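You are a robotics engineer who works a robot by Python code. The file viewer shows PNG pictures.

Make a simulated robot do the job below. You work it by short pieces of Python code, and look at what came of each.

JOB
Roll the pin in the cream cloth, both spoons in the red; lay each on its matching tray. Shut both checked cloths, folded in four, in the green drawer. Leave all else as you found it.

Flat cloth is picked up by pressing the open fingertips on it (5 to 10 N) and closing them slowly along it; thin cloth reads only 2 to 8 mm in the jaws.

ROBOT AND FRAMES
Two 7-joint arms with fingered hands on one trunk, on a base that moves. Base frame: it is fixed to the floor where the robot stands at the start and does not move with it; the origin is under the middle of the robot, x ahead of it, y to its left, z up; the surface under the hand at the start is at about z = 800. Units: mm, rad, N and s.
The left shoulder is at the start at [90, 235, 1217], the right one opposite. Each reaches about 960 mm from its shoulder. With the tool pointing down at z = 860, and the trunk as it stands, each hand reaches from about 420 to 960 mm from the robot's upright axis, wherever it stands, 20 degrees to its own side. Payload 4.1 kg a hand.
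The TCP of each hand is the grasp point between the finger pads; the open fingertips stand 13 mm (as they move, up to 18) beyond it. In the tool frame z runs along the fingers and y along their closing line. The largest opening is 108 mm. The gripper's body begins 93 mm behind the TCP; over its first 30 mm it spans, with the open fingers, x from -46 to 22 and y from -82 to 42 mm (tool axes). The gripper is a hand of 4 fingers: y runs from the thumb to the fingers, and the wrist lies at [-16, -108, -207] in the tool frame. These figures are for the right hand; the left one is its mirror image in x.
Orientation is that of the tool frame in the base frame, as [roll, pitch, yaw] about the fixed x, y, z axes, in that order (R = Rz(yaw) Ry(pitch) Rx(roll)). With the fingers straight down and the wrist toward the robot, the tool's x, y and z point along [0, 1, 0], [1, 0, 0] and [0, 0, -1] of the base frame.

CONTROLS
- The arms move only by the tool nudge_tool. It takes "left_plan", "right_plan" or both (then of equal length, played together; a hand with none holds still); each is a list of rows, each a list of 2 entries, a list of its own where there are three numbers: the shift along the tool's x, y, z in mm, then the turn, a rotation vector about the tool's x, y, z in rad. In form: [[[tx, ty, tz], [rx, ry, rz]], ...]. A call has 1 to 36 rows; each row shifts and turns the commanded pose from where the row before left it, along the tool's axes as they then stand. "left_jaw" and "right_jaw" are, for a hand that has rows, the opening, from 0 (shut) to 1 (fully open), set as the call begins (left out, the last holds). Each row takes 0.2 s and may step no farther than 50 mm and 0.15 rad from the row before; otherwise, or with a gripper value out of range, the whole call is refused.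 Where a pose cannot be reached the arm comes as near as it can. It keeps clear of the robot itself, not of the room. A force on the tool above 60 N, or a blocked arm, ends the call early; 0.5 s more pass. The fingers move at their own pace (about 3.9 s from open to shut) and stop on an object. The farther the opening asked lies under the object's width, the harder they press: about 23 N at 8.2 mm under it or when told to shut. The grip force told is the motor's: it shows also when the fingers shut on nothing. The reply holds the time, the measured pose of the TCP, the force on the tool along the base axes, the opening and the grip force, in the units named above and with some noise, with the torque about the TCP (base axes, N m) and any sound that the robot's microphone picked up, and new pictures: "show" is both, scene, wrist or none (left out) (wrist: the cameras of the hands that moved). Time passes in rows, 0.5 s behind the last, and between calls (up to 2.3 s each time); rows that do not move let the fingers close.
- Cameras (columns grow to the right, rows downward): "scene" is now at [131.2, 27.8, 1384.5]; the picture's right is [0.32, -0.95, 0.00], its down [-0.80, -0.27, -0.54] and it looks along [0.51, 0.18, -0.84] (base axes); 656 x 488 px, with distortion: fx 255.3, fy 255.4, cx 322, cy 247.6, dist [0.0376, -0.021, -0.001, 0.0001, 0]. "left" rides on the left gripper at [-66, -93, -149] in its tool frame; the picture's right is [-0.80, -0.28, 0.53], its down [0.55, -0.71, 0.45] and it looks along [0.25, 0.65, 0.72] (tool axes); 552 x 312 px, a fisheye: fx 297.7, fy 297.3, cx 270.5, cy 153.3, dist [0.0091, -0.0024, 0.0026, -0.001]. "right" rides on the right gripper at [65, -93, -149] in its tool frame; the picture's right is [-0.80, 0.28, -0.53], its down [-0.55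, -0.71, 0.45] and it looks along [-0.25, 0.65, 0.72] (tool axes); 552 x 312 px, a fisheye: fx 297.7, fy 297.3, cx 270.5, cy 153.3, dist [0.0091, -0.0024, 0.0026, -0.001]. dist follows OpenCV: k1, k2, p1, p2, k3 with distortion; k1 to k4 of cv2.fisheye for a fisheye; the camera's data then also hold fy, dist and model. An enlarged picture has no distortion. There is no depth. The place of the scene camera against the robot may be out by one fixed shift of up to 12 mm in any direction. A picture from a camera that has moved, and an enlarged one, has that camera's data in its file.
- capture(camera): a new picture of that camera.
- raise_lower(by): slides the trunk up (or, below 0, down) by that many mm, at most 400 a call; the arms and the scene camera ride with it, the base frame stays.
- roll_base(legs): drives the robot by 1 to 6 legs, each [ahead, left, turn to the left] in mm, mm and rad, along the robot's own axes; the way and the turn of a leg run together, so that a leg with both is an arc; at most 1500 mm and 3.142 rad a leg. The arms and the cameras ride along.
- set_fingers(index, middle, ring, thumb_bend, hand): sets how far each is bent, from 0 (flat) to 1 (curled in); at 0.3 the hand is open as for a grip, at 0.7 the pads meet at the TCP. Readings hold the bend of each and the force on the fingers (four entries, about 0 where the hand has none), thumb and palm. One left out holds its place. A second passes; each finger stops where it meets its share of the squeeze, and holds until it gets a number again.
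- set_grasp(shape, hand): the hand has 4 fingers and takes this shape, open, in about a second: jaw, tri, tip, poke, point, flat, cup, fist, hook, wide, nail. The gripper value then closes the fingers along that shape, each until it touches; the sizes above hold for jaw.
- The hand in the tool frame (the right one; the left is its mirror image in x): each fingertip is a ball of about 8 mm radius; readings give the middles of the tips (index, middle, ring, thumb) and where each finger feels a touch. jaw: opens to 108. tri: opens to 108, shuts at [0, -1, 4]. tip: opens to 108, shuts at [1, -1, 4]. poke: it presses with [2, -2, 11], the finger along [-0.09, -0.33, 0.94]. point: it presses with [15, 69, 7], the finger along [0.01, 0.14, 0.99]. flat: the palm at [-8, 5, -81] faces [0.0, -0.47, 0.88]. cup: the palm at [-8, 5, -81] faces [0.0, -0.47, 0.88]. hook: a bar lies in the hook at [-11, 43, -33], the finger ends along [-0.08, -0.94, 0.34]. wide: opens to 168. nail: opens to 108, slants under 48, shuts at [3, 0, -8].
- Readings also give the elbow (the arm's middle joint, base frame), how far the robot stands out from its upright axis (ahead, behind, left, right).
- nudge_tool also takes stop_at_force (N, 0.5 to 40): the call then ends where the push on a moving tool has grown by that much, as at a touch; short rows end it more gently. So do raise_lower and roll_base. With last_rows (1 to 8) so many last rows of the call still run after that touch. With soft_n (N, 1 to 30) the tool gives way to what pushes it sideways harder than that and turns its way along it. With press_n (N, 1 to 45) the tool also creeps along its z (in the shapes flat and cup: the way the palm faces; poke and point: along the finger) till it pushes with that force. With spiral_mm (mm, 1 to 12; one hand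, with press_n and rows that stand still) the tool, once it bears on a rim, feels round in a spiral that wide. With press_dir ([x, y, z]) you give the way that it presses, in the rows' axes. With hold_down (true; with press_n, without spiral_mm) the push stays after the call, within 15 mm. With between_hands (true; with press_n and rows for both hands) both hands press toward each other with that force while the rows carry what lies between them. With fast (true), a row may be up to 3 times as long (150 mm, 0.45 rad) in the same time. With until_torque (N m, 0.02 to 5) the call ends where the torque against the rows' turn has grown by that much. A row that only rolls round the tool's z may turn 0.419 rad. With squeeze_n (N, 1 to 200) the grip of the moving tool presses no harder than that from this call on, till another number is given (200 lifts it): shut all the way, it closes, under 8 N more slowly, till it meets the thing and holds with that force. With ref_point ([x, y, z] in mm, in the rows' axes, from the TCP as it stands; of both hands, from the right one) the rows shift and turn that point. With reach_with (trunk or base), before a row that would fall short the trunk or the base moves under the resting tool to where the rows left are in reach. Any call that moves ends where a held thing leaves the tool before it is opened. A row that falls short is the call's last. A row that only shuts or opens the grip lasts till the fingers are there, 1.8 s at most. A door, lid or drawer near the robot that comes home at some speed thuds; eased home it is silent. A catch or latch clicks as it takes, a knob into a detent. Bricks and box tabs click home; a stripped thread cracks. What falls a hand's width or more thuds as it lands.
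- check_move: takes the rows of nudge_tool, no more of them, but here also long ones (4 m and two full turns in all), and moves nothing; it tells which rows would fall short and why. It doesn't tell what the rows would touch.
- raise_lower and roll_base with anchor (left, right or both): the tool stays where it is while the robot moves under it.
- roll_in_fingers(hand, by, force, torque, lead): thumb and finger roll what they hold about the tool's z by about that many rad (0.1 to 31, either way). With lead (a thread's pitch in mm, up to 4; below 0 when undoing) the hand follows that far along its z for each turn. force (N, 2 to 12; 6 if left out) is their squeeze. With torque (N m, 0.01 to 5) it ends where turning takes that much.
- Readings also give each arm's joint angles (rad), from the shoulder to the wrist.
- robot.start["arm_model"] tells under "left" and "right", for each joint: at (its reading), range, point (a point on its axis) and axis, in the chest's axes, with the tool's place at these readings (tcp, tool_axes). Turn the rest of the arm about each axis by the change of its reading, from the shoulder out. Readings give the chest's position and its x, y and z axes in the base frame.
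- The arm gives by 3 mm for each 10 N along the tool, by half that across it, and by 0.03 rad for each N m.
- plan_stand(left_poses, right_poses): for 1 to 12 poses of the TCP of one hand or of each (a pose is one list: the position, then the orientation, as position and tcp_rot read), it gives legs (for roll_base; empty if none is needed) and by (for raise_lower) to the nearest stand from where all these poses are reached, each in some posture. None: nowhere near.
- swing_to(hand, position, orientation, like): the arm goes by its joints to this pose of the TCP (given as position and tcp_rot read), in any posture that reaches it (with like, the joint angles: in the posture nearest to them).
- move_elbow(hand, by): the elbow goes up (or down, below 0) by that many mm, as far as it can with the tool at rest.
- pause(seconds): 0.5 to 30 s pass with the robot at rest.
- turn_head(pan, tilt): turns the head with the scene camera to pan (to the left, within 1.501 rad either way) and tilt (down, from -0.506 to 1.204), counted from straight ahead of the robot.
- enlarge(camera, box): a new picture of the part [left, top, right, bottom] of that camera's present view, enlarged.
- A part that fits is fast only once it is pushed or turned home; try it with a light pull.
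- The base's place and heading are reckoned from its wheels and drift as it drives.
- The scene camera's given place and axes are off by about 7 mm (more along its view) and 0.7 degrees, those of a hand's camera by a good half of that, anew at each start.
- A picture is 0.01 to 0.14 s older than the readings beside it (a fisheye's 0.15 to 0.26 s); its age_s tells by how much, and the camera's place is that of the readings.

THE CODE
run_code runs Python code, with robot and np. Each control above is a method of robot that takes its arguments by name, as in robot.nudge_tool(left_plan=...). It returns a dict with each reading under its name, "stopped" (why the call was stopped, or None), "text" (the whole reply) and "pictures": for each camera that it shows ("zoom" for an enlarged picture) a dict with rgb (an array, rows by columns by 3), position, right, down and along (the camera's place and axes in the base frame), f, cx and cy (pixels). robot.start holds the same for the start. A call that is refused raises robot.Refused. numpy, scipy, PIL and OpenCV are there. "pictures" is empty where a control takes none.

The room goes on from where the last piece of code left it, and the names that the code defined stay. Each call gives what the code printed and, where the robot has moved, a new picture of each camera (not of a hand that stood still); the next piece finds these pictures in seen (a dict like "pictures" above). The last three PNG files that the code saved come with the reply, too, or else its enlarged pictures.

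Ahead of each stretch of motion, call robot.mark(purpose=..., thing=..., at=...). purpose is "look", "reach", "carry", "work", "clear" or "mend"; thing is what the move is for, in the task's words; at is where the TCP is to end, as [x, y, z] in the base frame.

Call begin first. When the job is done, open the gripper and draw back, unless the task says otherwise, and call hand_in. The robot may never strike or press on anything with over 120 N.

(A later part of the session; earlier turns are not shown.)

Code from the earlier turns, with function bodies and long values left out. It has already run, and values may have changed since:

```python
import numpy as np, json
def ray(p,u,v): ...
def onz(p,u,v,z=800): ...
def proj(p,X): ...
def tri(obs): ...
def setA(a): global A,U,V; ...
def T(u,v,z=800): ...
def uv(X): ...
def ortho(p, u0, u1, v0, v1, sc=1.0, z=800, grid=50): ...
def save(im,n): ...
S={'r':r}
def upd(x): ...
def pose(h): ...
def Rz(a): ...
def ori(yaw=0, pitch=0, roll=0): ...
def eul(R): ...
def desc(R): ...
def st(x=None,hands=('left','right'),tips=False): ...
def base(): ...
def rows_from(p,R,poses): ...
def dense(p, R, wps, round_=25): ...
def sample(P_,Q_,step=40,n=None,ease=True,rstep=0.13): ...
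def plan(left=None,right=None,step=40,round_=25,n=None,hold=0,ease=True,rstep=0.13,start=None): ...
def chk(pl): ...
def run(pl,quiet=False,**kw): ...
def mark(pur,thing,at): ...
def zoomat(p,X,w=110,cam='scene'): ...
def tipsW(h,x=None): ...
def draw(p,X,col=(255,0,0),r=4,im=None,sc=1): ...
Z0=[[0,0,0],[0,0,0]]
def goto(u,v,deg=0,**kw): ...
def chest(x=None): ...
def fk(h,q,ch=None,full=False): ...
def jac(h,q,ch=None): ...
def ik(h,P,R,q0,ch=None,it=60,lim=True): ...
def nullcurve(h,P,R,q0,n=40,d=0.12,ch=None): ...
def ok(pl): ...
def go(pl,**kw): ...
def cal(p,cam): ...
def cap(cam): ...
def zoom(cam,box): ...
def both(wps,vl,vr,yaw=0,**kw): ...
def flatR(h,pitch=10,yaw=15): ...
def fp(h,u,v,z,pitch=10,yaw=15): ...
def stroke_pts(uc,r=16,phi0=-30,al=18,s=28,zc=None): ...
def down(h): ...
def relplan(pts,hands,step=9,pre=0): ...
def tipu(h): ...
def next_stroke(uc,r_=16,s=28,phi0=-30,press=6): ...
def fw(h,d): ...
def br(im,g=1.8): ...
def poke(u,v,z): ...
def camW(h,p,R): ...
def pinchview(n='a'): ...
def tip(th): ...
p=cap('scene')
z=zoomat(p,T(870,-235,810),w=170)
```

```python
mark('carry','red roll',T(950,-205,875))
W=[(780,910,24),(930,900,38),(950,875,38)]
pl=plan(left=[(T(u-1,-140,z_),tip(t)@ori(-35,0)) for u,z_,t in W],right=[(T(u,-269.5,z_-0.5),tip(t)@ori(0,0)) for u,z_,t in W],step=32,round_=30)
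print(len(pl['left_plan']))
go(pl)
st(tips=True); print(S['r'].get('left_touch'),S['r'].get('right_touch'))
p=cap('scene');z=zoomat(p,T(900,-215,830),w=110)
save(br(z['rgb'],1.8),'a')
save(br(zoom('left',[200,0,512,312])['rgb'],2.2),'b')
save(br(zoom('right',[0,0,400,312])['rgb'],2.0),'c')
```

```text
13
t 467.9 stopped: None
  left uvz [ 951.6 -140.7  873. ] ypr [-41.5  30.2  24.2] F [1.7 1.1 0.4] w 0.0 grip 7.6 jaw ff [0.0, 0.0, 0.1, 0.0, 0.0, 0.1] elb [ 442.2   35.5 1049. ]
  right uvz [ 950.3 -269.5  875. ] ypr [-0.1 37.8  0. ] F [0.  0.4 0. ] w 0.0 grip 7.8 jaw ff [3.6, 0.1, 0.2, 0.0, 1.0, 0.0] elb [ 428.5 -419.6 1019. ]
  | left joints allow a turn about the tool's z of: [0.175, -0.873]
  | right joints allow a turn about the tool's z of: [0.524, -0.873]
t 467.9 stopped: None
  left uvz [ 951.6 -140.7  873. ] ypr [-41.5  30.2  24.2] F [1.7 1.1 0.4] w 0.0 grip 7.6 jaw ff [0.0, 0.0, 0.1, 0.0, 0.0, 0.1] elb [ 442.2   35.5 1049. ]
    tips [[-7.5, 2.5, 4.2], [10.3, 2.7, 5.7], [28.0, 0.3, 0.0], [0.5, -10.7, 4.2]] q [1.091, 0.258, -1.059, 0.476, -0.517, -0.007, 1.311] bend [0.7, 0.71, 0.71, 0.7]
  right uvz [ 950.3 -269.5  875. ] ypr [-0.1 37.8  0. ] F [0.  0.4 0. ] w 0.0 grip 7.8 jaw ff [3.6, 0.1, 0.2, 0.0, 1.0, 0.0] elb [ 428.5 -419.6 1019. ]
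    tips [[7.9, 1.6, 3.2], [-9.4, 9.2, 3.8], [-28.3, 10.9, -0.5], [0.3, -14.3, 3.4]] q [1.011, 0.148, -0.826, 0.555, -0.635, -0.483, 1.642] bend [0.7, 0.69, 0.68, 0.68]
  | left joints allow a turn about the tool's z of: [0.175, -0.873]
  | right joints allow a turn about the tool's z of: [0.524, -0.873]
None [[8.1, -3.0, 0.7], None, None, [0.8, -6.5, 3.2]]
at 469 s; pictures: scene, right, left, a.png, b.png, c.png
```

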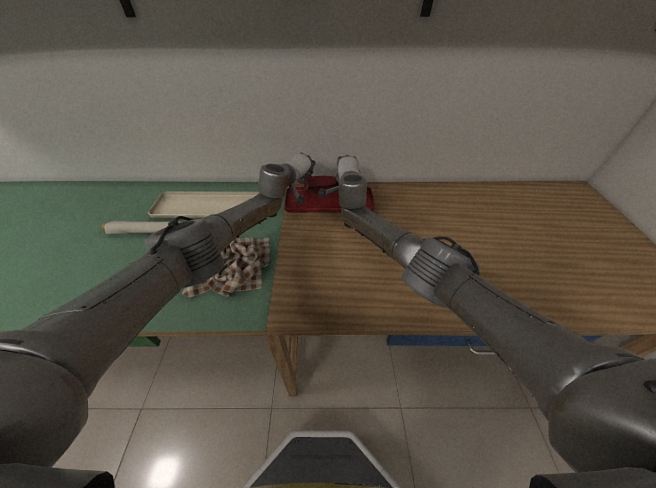

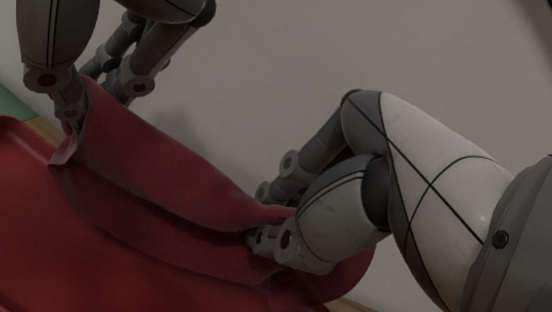

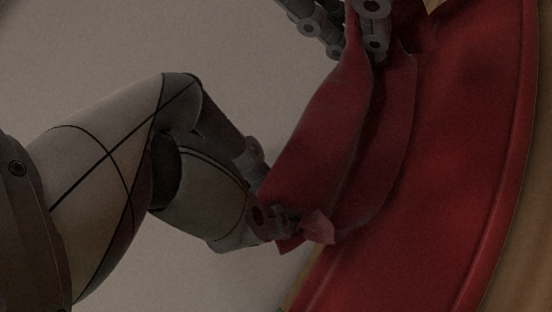

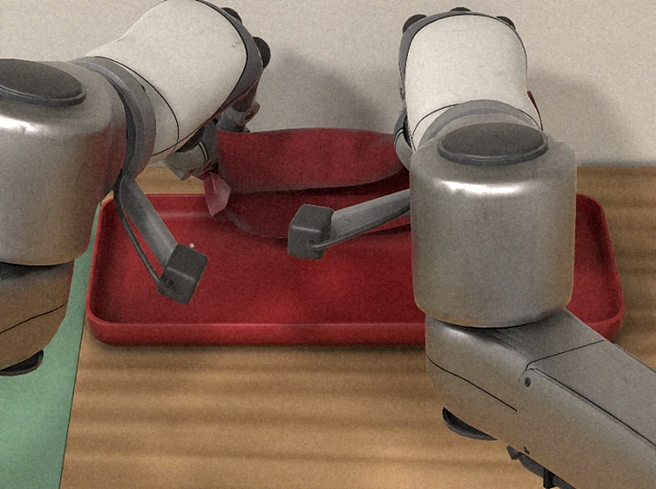

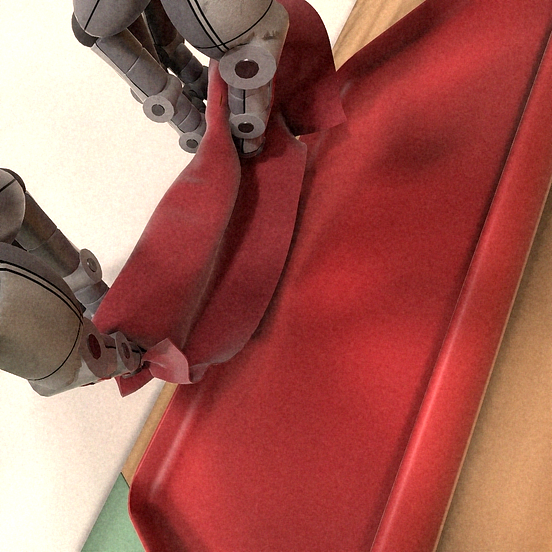

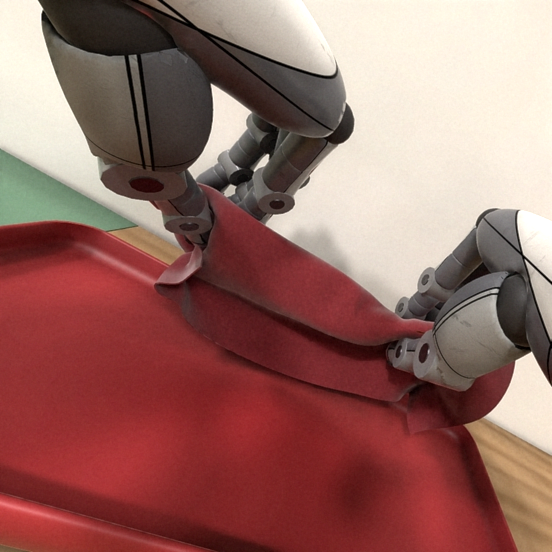

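```python
zl=zoom('left',[200,0,512,312]); zr=zoom('right',[0,0,400,312])
print('left corner',[np.round(x,1) for x in (uv(tri([(zl,188,383),(zr,156,287)])[0]),)],tri([(zl,188,383),(zr,156,287)])[1])
print('right corner',uv(tri([(zl,345,122),(zr,410,432)])[0]),tri([(zl,345,122),(zr,410,432)])[1])
# tail edge: intersect right-camera rays with the left camera's edge curve
El=np.array([(305,143),(300,200),(285,260),(262,320),(235,355)],float)
for px in [(240,357),(290,380),(350,398)]:
    best=min(((tri([(zl,*(El[i]+(El[i+1]-El[i])*t)),(zr,*px)]) ) for i in range(4) for t in np.linspace(0,1,20)),key=lambda a:a[1][0])
    print(px,uv(best[0]),best[1])
l=cap('left');r=cap('right')
save(np.vstack([br(ortho(l,800,1000,-420,-40,sc=2,z=818,grid=20),2.2),br(ortho(r,800,1000,-420,-40,sc=2,z=818,grid=20),2.2),br(ortho(z,800,1000,-420,-40,sc=2,z=818,grid=20),2.0)]),'a')
```

```text
left corner [array([ 930. , -139.7,  835.4])] [0.8, 0.8]
right corner [ 937.5 -311.3  819.3] [1.5, 1.5]
(240, 357) [ 953.6 -189.8  800.7] [0.1, 0.1]
(290, 380) [ 945.6 -223.6  808.7] [0.0, 0.0]
(350, 398) [ 932.5 -258.4  827. ] [0.0, 0.0]
at 469 s; pictures: a.png
```

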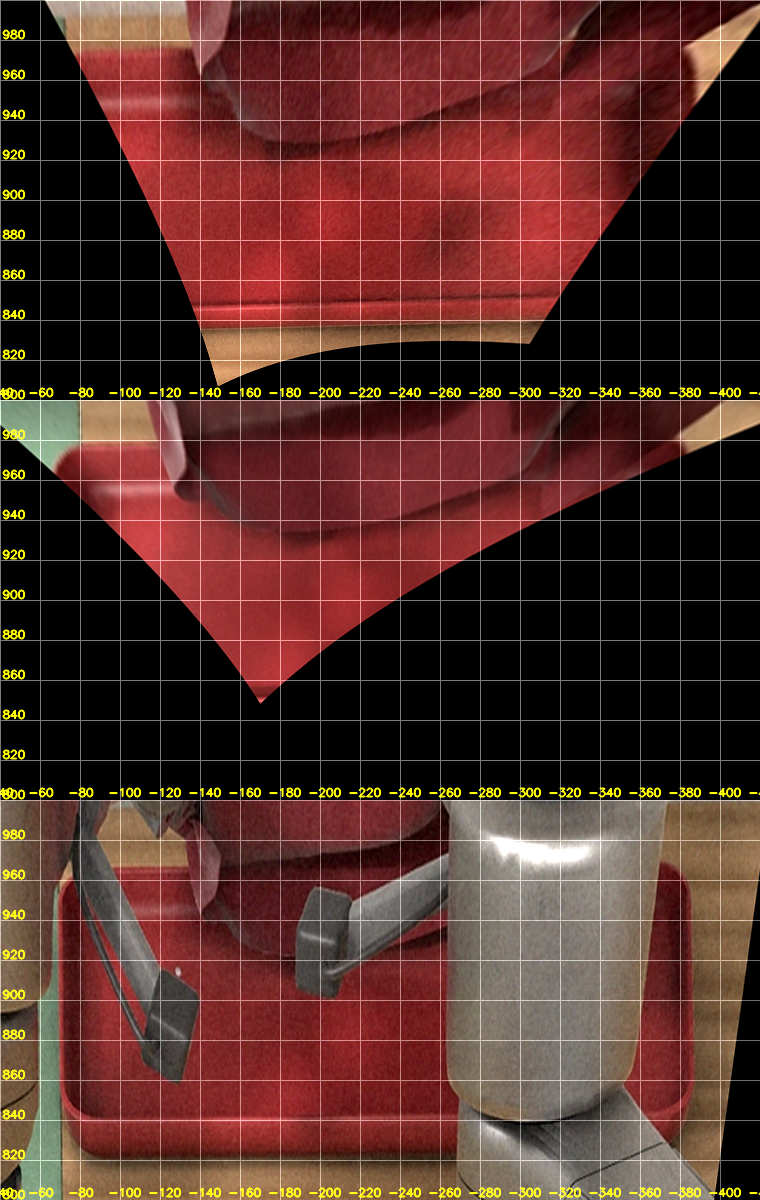

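```python
mark('carry','red roll',T(912,-207,827))
W=[(945,863,38),(926,846,35),(911,834,25),(912,827,19)]
pl=plan(left=[(T(u-1,-143,z_+1),tip(t)@ori(-35,0)) for u,z_,t in W],right=[(T(u,-272.5,z_),tip(t)@ori(0,0)) for u,z_,t in W],step=7,round_=10,rstep=0.08)
print(len(pl['left_plan']))
go(pl,stop_at_force=9)
st(tips=True); print(S['r'].get('left_touch'),S['r'].get('right_touch'))
p=cap('scene');z=zoomat(p,T(900,-215,830),w=110)
save(br(z['rgb'],1.8),'a')
save(br(zoom('left',[200,0,512,312])['rgb'],2.4),'b')
save(br(zoom('right',[0,0,400,312])['rgb'],2.2),'c')
```

```text
11
t 472.9 stopped: None
  left uvz [ 908.3 -142.3  830.8] ypr [-36.8  15.6  11. ] F [-0.4  0.6  1.7] w 0.0 grip 8.1 jaw ff [0.0, 0.0, 0.1, 0.1, 0.0, 0.0] elb [ 470.1   56.1 1131. ]
  right uvz [ 912.1 -271.2  827.2] ypr [ 0.4 19.3 -0.2] F [-1.9  0.9 -0.7] w 0.0 grip 7.6 jaw ff [3.8, 0.3, 0.2, 0.0, 0.7, 0.0] elb [ 427.  -423.6 1015. ]
  | left joints allow a turn about the tool's z of: [0.175, -0.873]
  | right joints allow a turn about the tool's z of: [0.524, -0.698]
t 472.9 stopped: None
  left uvz [ 908.3 -142.3  830.8] ypr [-36.8  15.6  11. ] F [-0.4  0.6  1.7] w 0.0 grip 8.1 jaw ff [0.0, 0.0, 0.1, 0.1, 0.0, 0.0] elb [ 470.1   56.1 1131. ]
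    tips [[-8.4, 1.1, 4.4], [10.0, 1.9, 6.0], [28.0, 0.3, 0.0], [0.5, -10.7, 4.2]] q [1.358, 0.372, -2.056, 0.648, 0.147, 0.051, 1.747] bend [0.7, 0.71, 0.71, 0.7]
  right uvz [ 912.1 -271.2  827.2] ypr [ 0.4 19.3 -0.2] F [-1.9  0.9 -0.7] w 0.0 grip 7.6 jaw ff [3.8, 0.3, 0.2, 0.0, 0.7, 0.0] elb [ 427.  -423.6 1015. ]
    tips [[7.9, 1.6, 3.2], [-9.3, 8.8, 4.7], [-28.6, 11.7, -0.2], [0.3, -14.3, 3.4]] q [0.998, 0.154, -0.806, 0.723, 0.003, -0.705, 1.054] bend [0.7, 0.69, 0.67, 0.69]
  | left joints allow a turn about the tool's z of: [0.175, -0.873]
  | right joints allow a turn about the tool's z of: [0.524, -0.698]
None [[8.6, -2.6, 0.3], None, None, [1.0, -6.4, 3.9]]
at 475 s; pictures: scene, right, left, a.png, b.png, c.png
```

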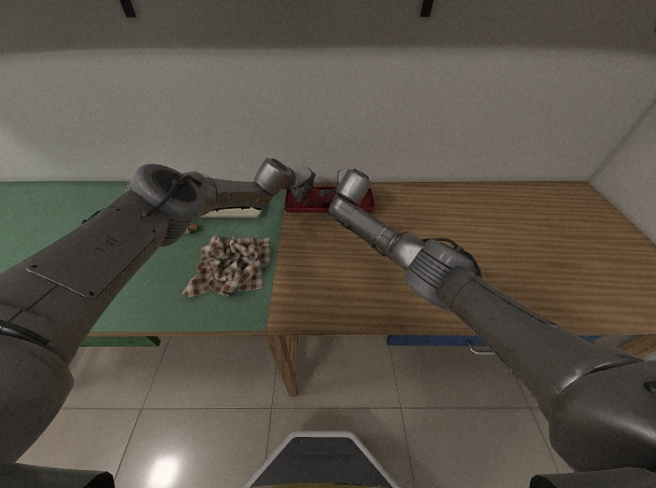

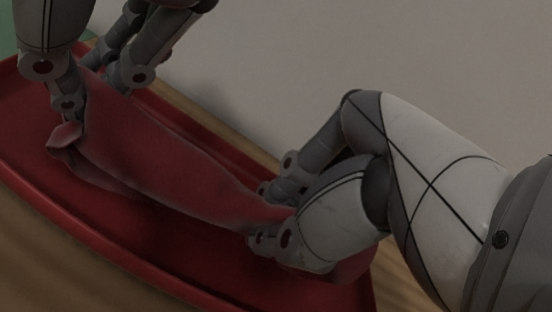

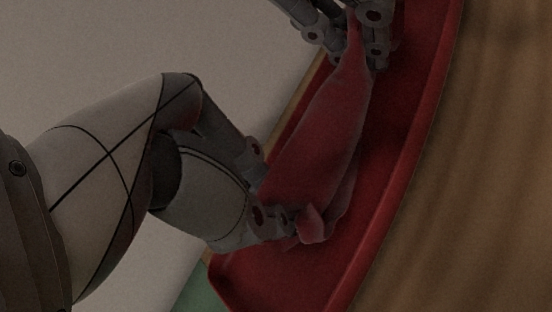

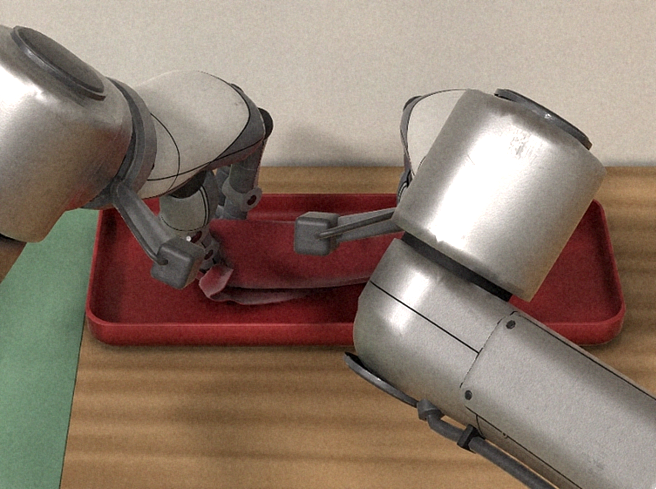

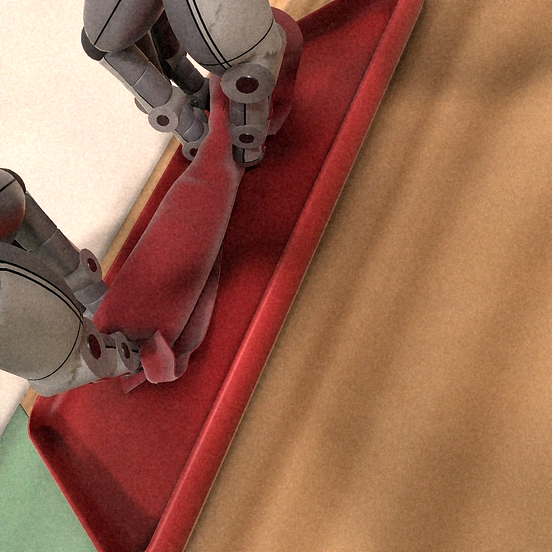

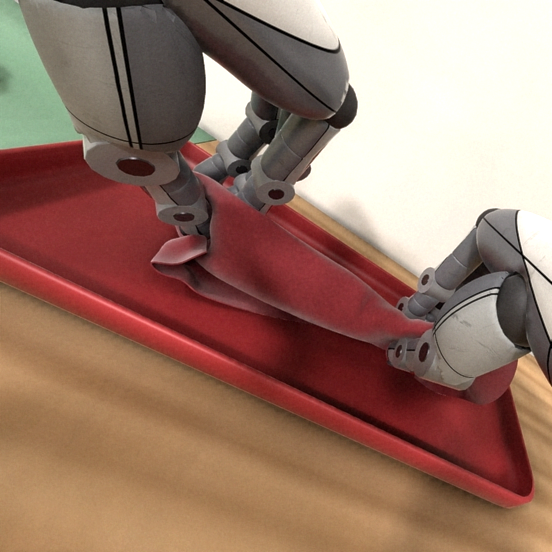

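```python
mark('clear','red roll',T(870,-207,905))
pl=plan(left=[(T(911,-142,834),tip(14)@ori(-35,0))],right=[(T(913,-271.5,830),tip(14)@ori(0,0))],step=2,n=8)
go(pl,left_jaw=0.52,right_jaw=0.52,squeeze_n=200)
pl=plan(left=[(T(903,-138,868),tip(14)@ori(-35,0)),(T(860,-110,910),tip(8)@ori(-30,0))],right=[(T(905,-273,866),tip(14)@ori(0,0)),(T(850,-320,910),tip(8)@ori(0,0))],step=16,round_=15)
go(pl)
p=cap('scene');z=zoomat(p,T(900,-228,810),w=110)
save(br(z['rgb'],2.2),'a')
save(br(zoom('left',[200,0,512,312])['rgb'],2.4),'b')
save(br(zoom('right',[0,0,400,312])['rgb'],2.2),'c')
```

```text
t 478.9 stopped: None
  left uvz [ 913.1 -142.5  832.3] ypr [-35.5  11.6   8.1] F [-0.6  0.6  0.3] w 56.2 grip 0.1 jaw ff [0.0, 0.0, 0.1, 0.0, 0.1, 0.0] elb [ 470.   23. 1125.]
  right uvz [ 912.4 -271.6  829.8] ypr [-0.2 14.2  0.3] F [-0.4  0.4  0.8] w 55.8 grip 0.0 jaw ff [0.1, 0.0, 0.0, 0.0, 0.1, 0.1] elb [ 435.9 -411.8 1032. ]
  | left joints allow a turn about the tool's z of: [0.0, -0.873]
  | right joints allow a turn about the tool's z of: [0.349, -0.524]
t 482.0 stopped: None
  left uvz [ 858.3 -110.   911.2] ypr [-30.6   6.6   4.2] F [-0.4  1.3  1.4] w 56.2 grip 0.0 jaw ff [0.0, 0.0, 0.1, 0.0, 0.0, 0.0] elb [ 474.5   84.6 1279. ]
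  right uvz [ 851.  -319.8  909.4] ypr [-0.1  7.8 -0.1] F [-0.5  1.   0.6] w 55.9 grip 0.1 jaw ff [0.0, 0.0, 0.0, 0.0, 0.0, 0.1] elb [ 426.  -504.5 1021. ]
  | left joints allow a turn about the tool's z of: [0.698, -0.175]
  | right joints allow a turn about the tool's z of: [1.222, -1.396]
at 482 s; pictures: scene, right, left, a.png, b.png, c.png
```

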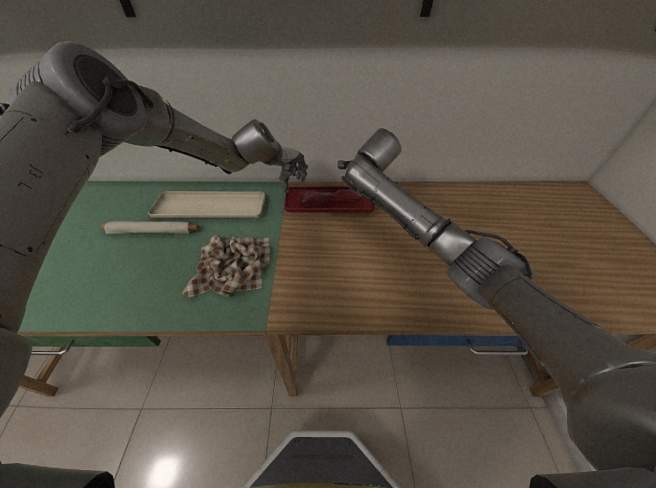

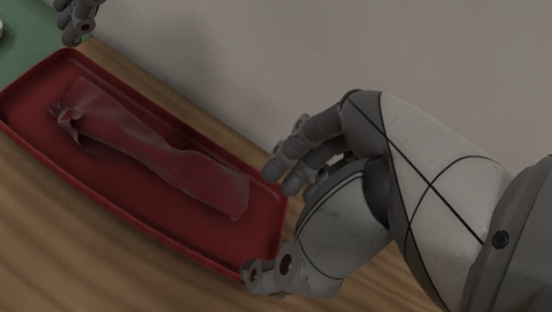

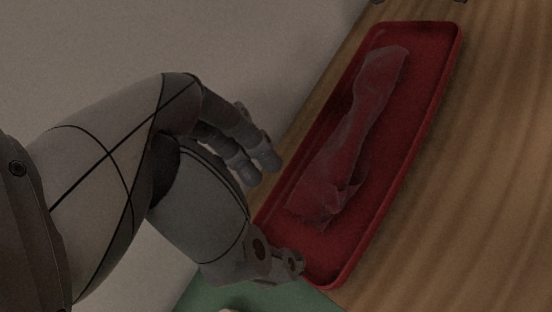

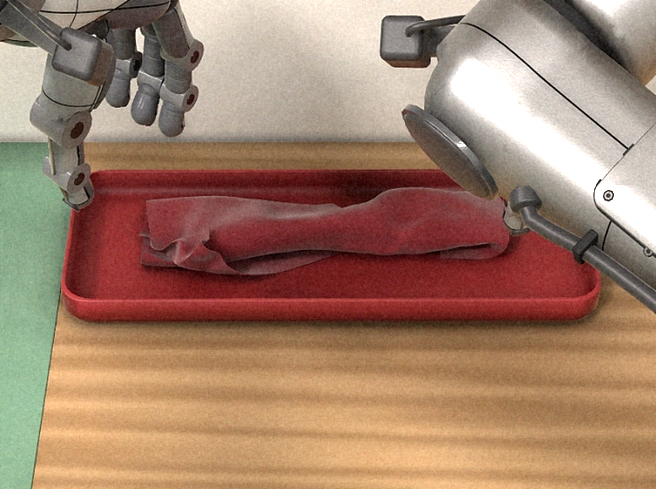

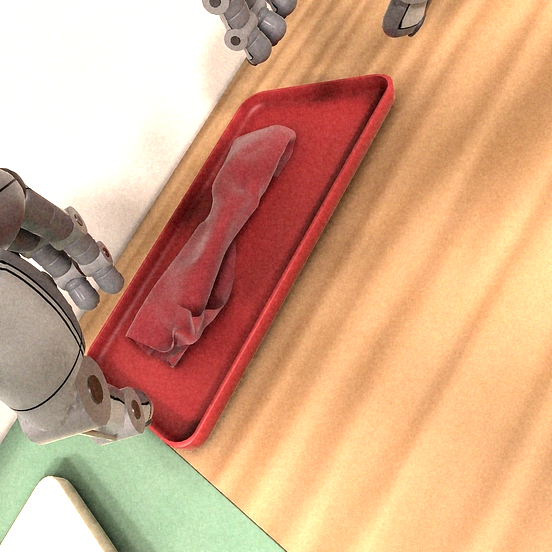

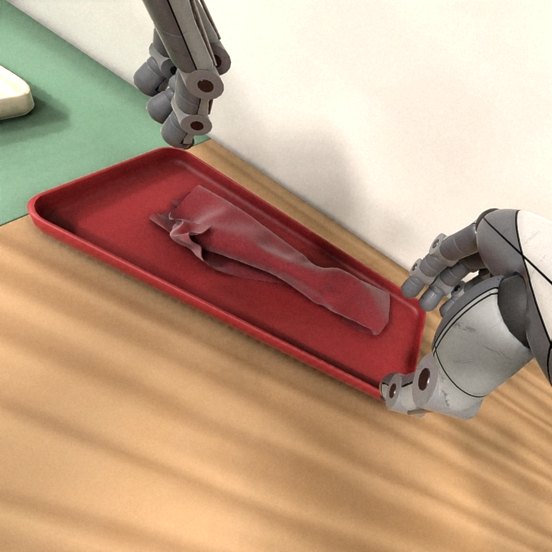

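```python
save(br(zoom('right',[35,50,265,250])['rgb'],2.6),'a')
save(br(zoom('left',[255,30,455,250])['rgb'],2.8),'b')
z=zoomat(p,T(900,-228,810),w=80)
save(br(ortho(z,830,990,-390,-60,sc=3,z=812,grid=20),2.6),'c')
```

```text
at 482 s; pictures: a.png, b.png, c.png
```

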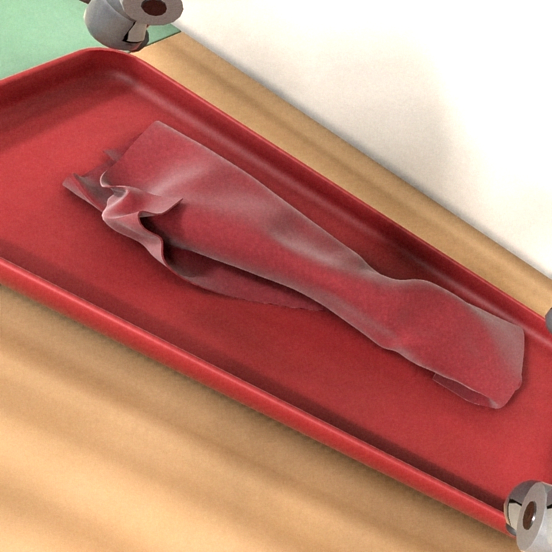

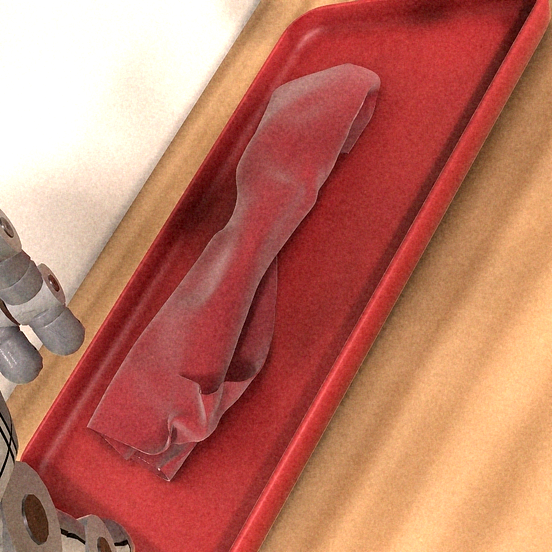

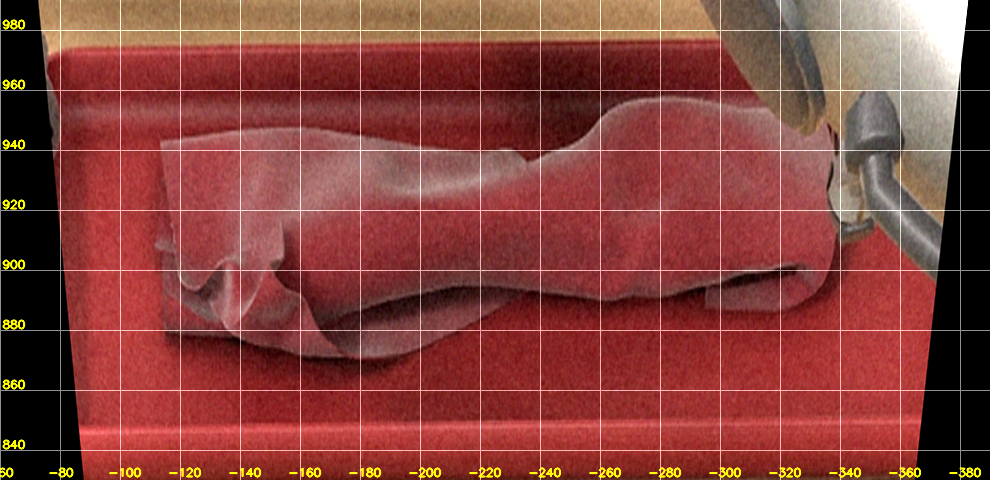

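```python
mark('reach','cream roll',T(745,347,905))
pl=plan(left=[(T(790,-60,915),ori(-20,3)),(T(745,5,905),ori(0,0))],right=[(T(740,-430,930),ori(0,5)),(T(640,-520,940),ori(0,0))],step=35)
go(pl,left_jaw=0.68,right_jaw=0.3)
st(tips=True)
goto(8,130)
p=cap('scene');z=zoomat(p,T(810,270,810),w=170)
save(br(ortho(z,680,1000,-30,540,sc=1.8,z=818,grid=20),1.5),'a')
l=cap('left')
save(br(ortho(l,680,1000,-30,540,sc=1.8,z=818,grid=20),1.6),'b')
st()
```

```text
t 485.1 stopped: None
  left uvz [743.9   5.  905.6] ypr [ 0.2  0.  -0.1] F [ 0.4 -0.1  1.5] w 72.4 grip 0.0 jaw ff [0.0, 0.1, 0.0, 0.0, 0.0, 0.0] elb [ 434.9  153.3 1362. ]
  right uvz [ 639.9 -521.   940.5] ypr [-0.   0.1  0. ] F [-0.5  2.   0.4] w 33.3 grip 0.0 jaw ff [0.0, 0.1, 0.0, 0.1, 0.0, 0.1] elb [ 275.5 -710.   996. ]
  | left joints allow a turn about the tool's z of: [1.92, -2.269]
  | right joints allow a turn about the tool's z of: [0.698, -3.84]
t 485.1 stopped: None
  left uvz [743.9   5.  905.6] ypr [ 0.2  0.  -0.1] F [ 0.4 -0.1  1.5] w 72.4 grip 0.0 jaw ff [0.0, 0.1, 0.0, 0.0, 0.0, 0.0] elb [ 434.9  153.3 1362. ]
    tips [[-9.1, 44.8, 4.7], [10.2, 44.1, 4.1], [27.5, 44.5, -0.1], [4.9, -44.7, 2.6]] q [1.892, 0.78, -2.546, 1.721, 0.562, -0.398, 2.197] bend [0.43, 0.43, 0.43, 0.43]
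  right uvz [ 639.9 -521.   940.5] ypr [-0.   0.1  0. ] F [-0.5  2.   0.4] w 33.3 grip 0.0 jaw ff [0.0, 0.1, 0.0, 0.1, 0.0, 0.1] elb [ 275.5 -710.   996. ]
    tips [[8.5, 24.0, 4.5], [-10.2, 24.2, 3.9], [-27.0, 24.1, 0.4], [-1.9, -23.4, 2.7]] q [0.487, 0.845, -0.387, 2.108, 0.611, -1.56, 0.78] bend [0.58, 0.58, 0.58, 0.58]
  | left joints allow a turn about the tool's z of: [1.92, -2.269]
  | right joints allow a turn about the tool's z of: [0.698, -3.84]
base (array([ 13.6, 126.3,  -0.6]), 1205.9, [810.0, 290.0, 430.0, 590.0]) None
t 487.8 stopped: None
  left uvz [751.4 328.8 905.5] ypr [-0.8  0.  -0.1] F [-1.3 -0.7  2.3] w 72.4 grip 0.1 jaw ff [0.1, 0.0, 0.0, 0.1, 0.0, 0.0] elb [ 445.3  482.3 1362. ]
  right uvz [ 638.1 -195.4  940.7] ypr [-1.   0.1  0. ] F [-1.5  0.9 -0.3] w 33.3 grip 0.0 jaw ff [0.1, 0.1, 0.0, 0.0, 0.0, 0.0] elb [ 270.4 -378.3  996. ]
at 488 s; pictures: scene, right, left, a.png, b.png
```

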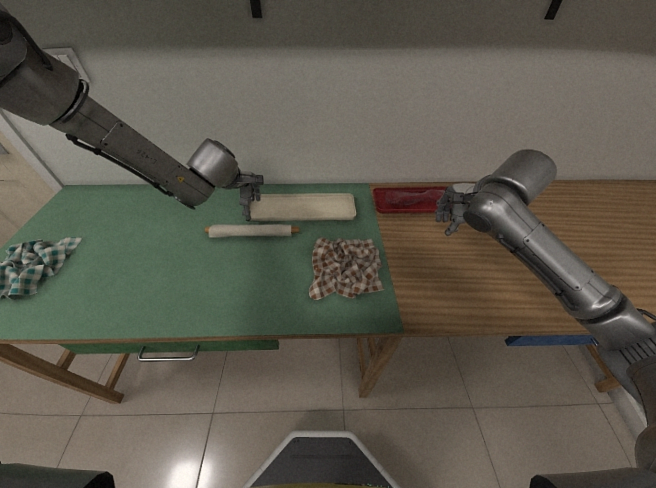

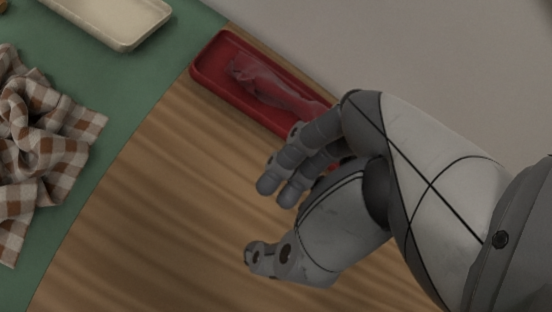

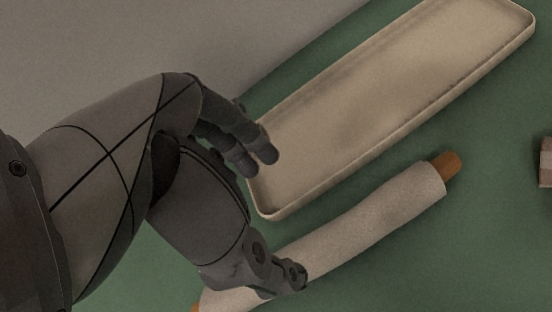

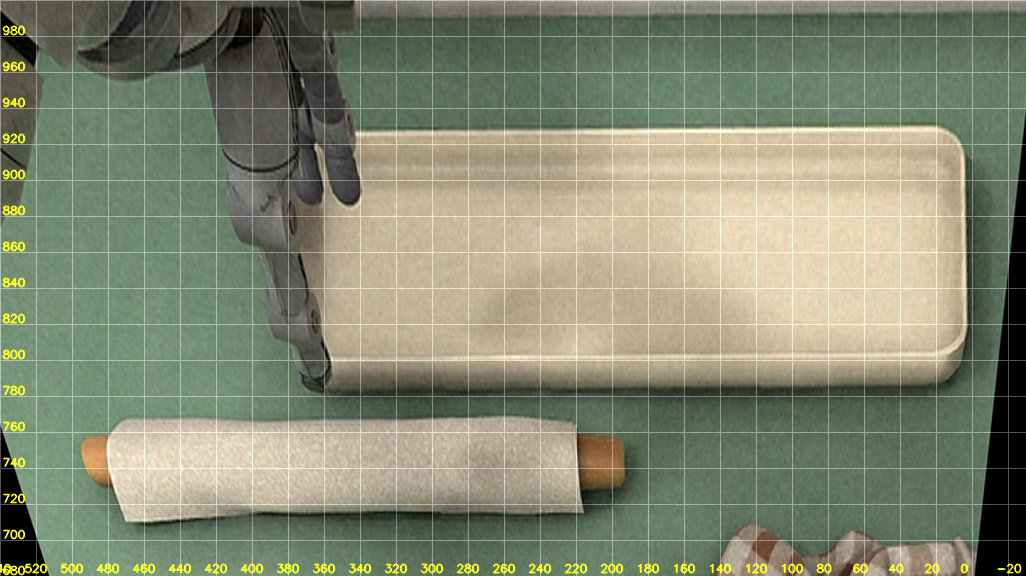

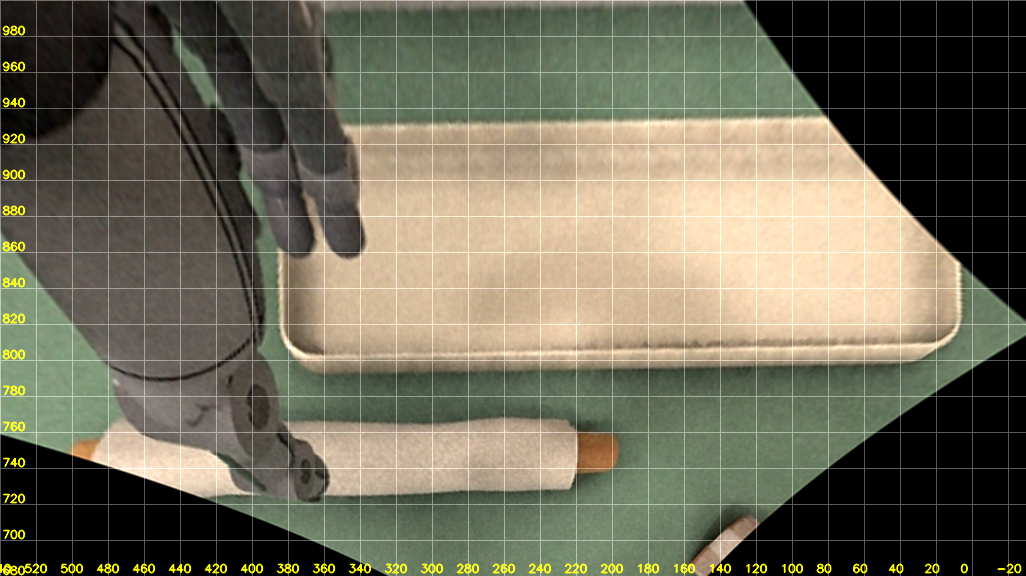

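```python
save(br(zoom('left',[370,130,480,240])['rgb'],2.0),'a')
save(br(zoomat(p,T(745,346,815),w=110)['rgb'],1.5),'b')
r=cap('right');print(proj(r,T(748,210,815)))
save(br(zoom('right',[0,0,60,60])['rgb'],2.0),'c')
```

```text
[[-5.5  4.5]]
at 488 s; pictures: a.png, b.png, c.png
```

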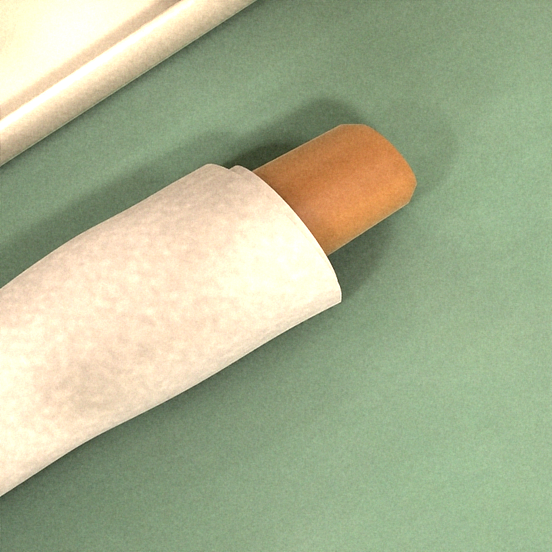

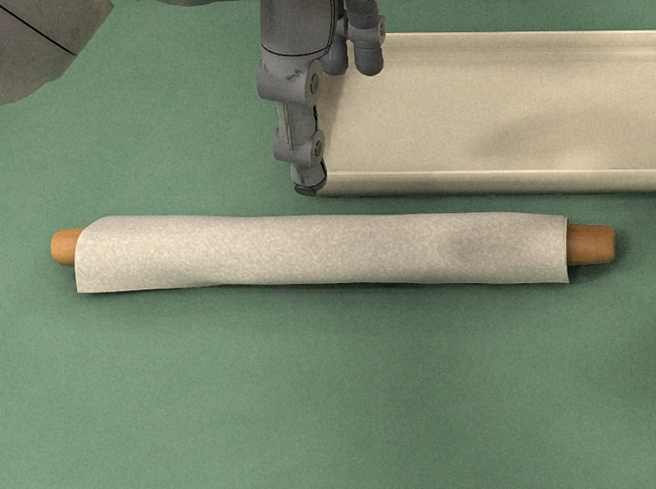

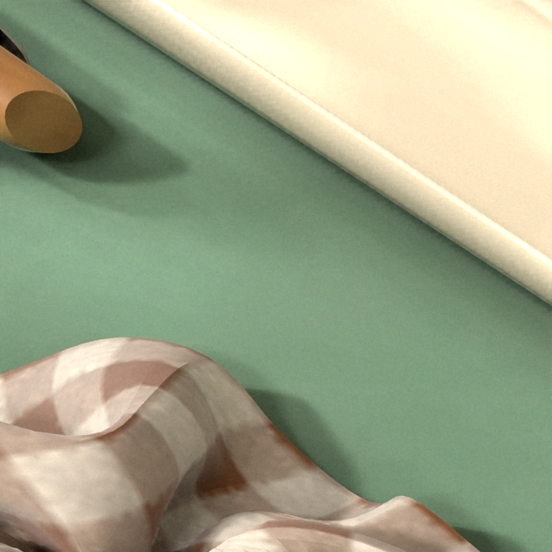

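```python
mark('reach','cream roll',T(748,342,819))
go(plan(left=[(T(748,342,860),ori(0,-7)),(T(748,342,819),ori(0,-7))],step=18,round_=15),left_jaw=0.56)
mark('carry','cream roll',T(868,191,824))
run({'left_plan':[Z0]*7},left_jaw=0.0,squeeze_n=16)
st(hands=['left'],tips=True)
go(plan(left=[(T(749,342,850),ori(0,-5))],step=10,hold=2))
st(hands=['left'],tips=True); print(S['r']['left_mean force'])
p=cap('scene')
save(br(zoomat(p,T(745,346,840),w=120)['rgb'],1.5),'b')
```

```text
t 489.4 stopped: None
  left uvz [748.6 341.3 824.3] ypr [ 0.2 -6.2  0.2] F [-2.8  4.8 12.2] w 59.9 grip 0.1 jaw ff [0.0, 10.6, 0.0, 0.0, 0.0, 0.0] elb [ 459.2  499.8 1281. ]
  | left joints allow a turn about the tool's z of: [1.571, -1.92]
t 493.5 stopped: None
  left uvz [748.3 341.3 819.7] ypr [-0.  -7.1  0. ] F [-0.2  1.1  3.7] w 15.0 grip 15.9 jaw ff [0.4, 0.1, 0.1, 0.1, 0.3, 0.0] elb [ 460.5  497.2 1281. ]
  | left joints allow a turn about the tool's z of: [1.571, -1.92]
t 493.5 stopped: None
  left uvz [748.3 341.3 819.7] ypr [-0.  -7.1  0. ] F [-0.2  1.1  3.7] w 15.0 grip 15.9 jaw ff [0.4, 0.1, 0.1, 0.1, 0.3, 0.0] elb [ 460.5  497.2 1281. ]
    tips [[-9.3, 14.2, 4.7], [10.0, 14.9, 6.2], [28.3, 14.3, 0.8], [1.7, -28.8, 3.9]] q [1.655, 0.768, -2.361, 1.587, 0.829, -0.436, 1.84] bend [0.64, 0.64, 0.66, 0.57]
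  | left joints allow a turn about the tool's z of: [1.571, -1.92]
t 496.0 stopped: None
  left uvz [748.6 342.2 849.1] ypr [-0.  -5.1  0.1] F [-0.7  0.8  0.2] w 14.4 grip 16.3 jaw ff [1.0, 0.1, 0.0, 0.0, 0.2, 0.1] elb [ 446.3  530.2 1279. ]
  | left joints allow a turn about the tool's z of: [0.698, -1.92]
t 496.0 stopped: None
  left uvz [748.6 342.2 849.1] ypr [-0.  -5.1  0.1] F [-0.7  0.8  0.2] w 14.4 grip 16.3 jaw ff [1.0, 0.1, 0.0, 0.0, 0.2, 0.1] elb [ 446.3  530.2 1279. ]
    tips [[-10.4, 13.1, 4.9], [10.0, 15.1, 6.2], [28.3, 14.3, 0.8], [1.7, -28.8, 3.9]] q [1.613, 0.864, -2.194, 1.656, 0.833, -0.571, 1.721] bend [0.64, 0.64, 0.65, 0.57]
  | left joints allow a turn about the tool's z of: [0.698, -1.92]
[-0.23, 1.03, 0.19]
at 496 s; pictures: scene, left, b.png
```

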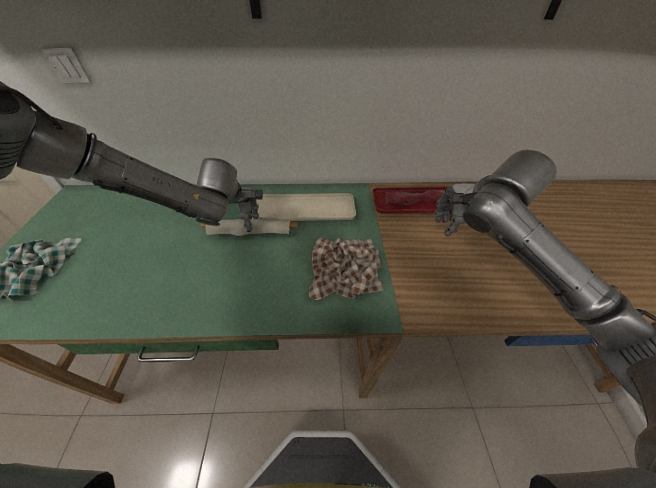

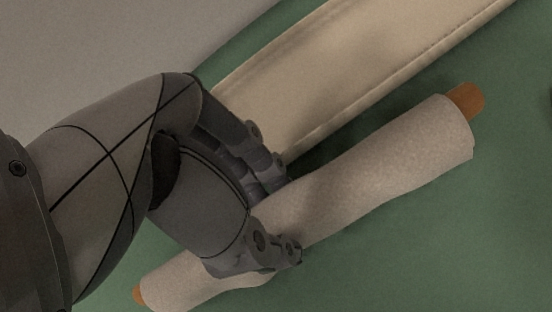

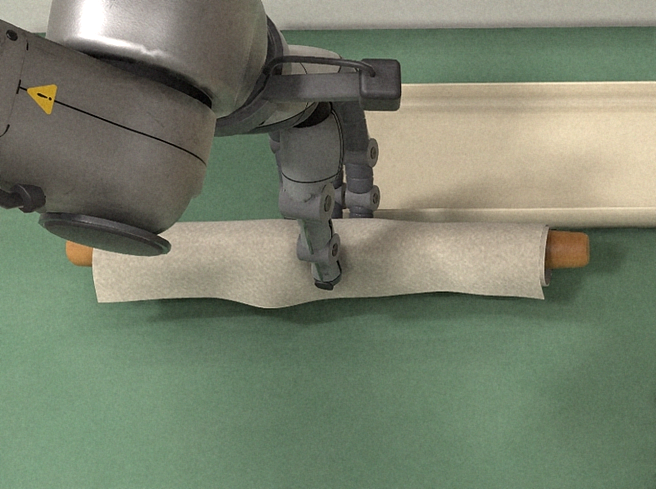

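```python
z=zoomat(p,T(860,200,810),w=140)
save(br(ortho(z,760,980,-30,420,sc=1.8,z=818,grid=20),1.5),'c')
mark('carry','cream roll',T(875,191,826))
pl=plan(left=[(T(770,320,872),ori(0,-2)),(T(880,200,868),ori(0,10)),(T(892,191,840),ori(0,13)),(T(876,191,826.5),ori(0,13))],step=22,round_=15)
print(len(pl['left_plan']))
go(pl)
st(hands=['left'],tips=True)
p=cap('scene')
save(br(zoomat(p,T(865,195,820),w=120)['rgb'],1.5),'b')
```

```text
13
t 499.8 stopped: None
  left uvz [876.2 191.5 827.5] ypr [ 0.1 13.1 -0.2] F [-1.6  0.4 -1.3] w 14.3 grip 15.6 jaw ff [1.3, 0.5, 0.0, 0.0, 0.3, 0.0] elb [ 485.3  396.2 1172. ]
  | left joints allow a turn about the tool's z of: [1.047, -0.873]
t 499.8 stopped: None
  left uvz [876.2 191.5 827.5] ypr [ 0.1 13.1 -0.2] F [-1.6  0.4 -1.3] w 14.3 grip 15.6 jaw ff [1.3, 0.5, 0.0, 0.0, 0.3, 0.0] elb [ 485.3  396.2 1172. ]
    tips [[-9.7, 11.7, 4.8], [9.8, 14.6, 6.5], [26.8, 15.2, 1.4], [1.7, -28.8, 3.9]] q [1.447, 0.436, -2.051, 1.087, 0.579, -0.616, 1.908] bend [0.65, 0.64, 0.64, 0.57]
  | left joints allow a turn about the tool's z of: [1.047, -0.873]
at 501 s; pictures: scene, left, c.png, b.png
```

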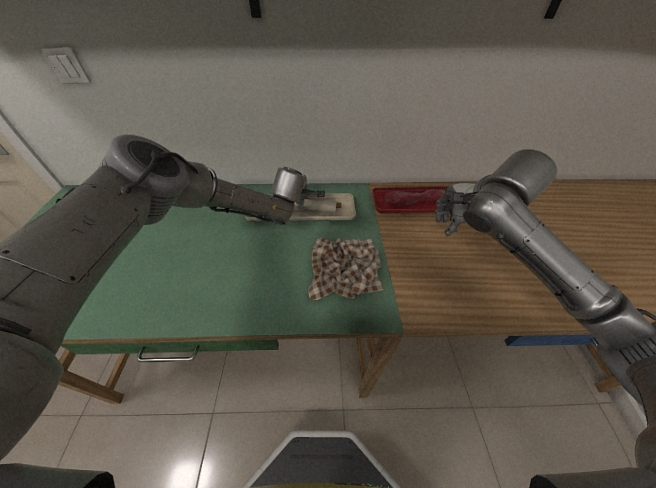

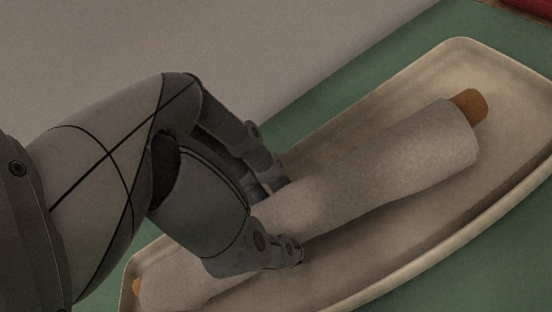

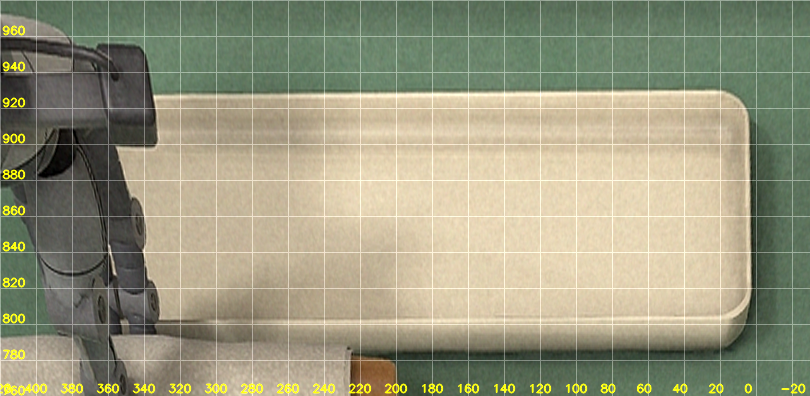

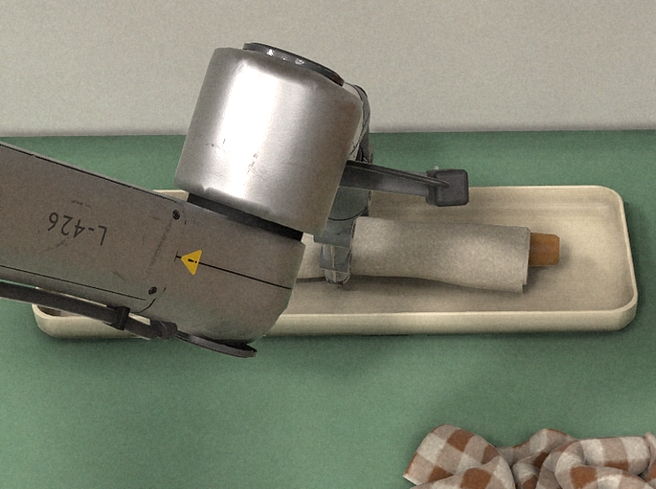

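```python
go(plan(left=[(T(873,191,821.5),ori(0,13))],step=1.5,ease=False),stop_at_force=5)
u0=uv(pose('left')[0])
mark('clear','cream roll',T(800,230,930))
go(plan(left=[(T(u0[0]-2,191,u0[2]+4),ori(0,9))],n=5),left_jaw=0.45,squeeze_n=200)
go(plan(left=[(T(u0[0]-8,191,872),ori(0,8)),(T(770,260,925),ori(-10,3))],step=24,round_=20))
p=cap('scene')
save(br(zoomat(p,T(865,195,820),w=120)['rgb'],1.5),'b')
save(br(zoomat(p,T(610,50,820),w=110)['rgb'],1.7),'a')
```

```text
t 504.9 stopped: stopped in row 5 (left hand): the force on the tool changed by as much as was asked; the commanded pose now lies on the row's line, as far along as the tool got
  left uvz [874.8 191.4 825.7] ypr [ 0.1 13.  -0.1] F [-1.4  1.1  1.6] w 14.4 grip 15.6 jaw ff [1.3, 0.6, 0.1, 0.0, 0.4, 0.1] elb [ 484.9  397.1 1171. ]
  | left joints allow a turn about the tool's z of: [1.047, -0.873]
  | stopped in row 5 (left hand): the force on the tool changed by as much as was asked; the commanded pose now lies on the row's line, as far along as the tool got
t 506.7 stopped: None
  left uvz [873.7 191.2 828.9] ypr [-0.   9.2  0. ] F [-0.3  2.4 -0.3] w 49.4 grip 0.1 jaw ff [0.0, 0.1, 0.0, 0.0, 0.0, 0.1] elb [ 487.8  388.5 1182. ]
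  | left joints allow a turn about the tool's z of: [1.047, -0.873]
t 509.4 stopped: None
  left uvz [769.3 259.9 925.7] ypr [-10.    2.7  -0.1] F [-0.7  1.8  1.1] w 48.9 grip 0.1 jaw ff [0.0, 0.0, 0.0, 0.1, 0.0, 0.0] elb [ 450.1  509.9 1307. ]
  | left joints allow a turn about the tool's z of: [1.745, -2.269]
at 509 s; pictures: scene, left, b.png, a.png
```

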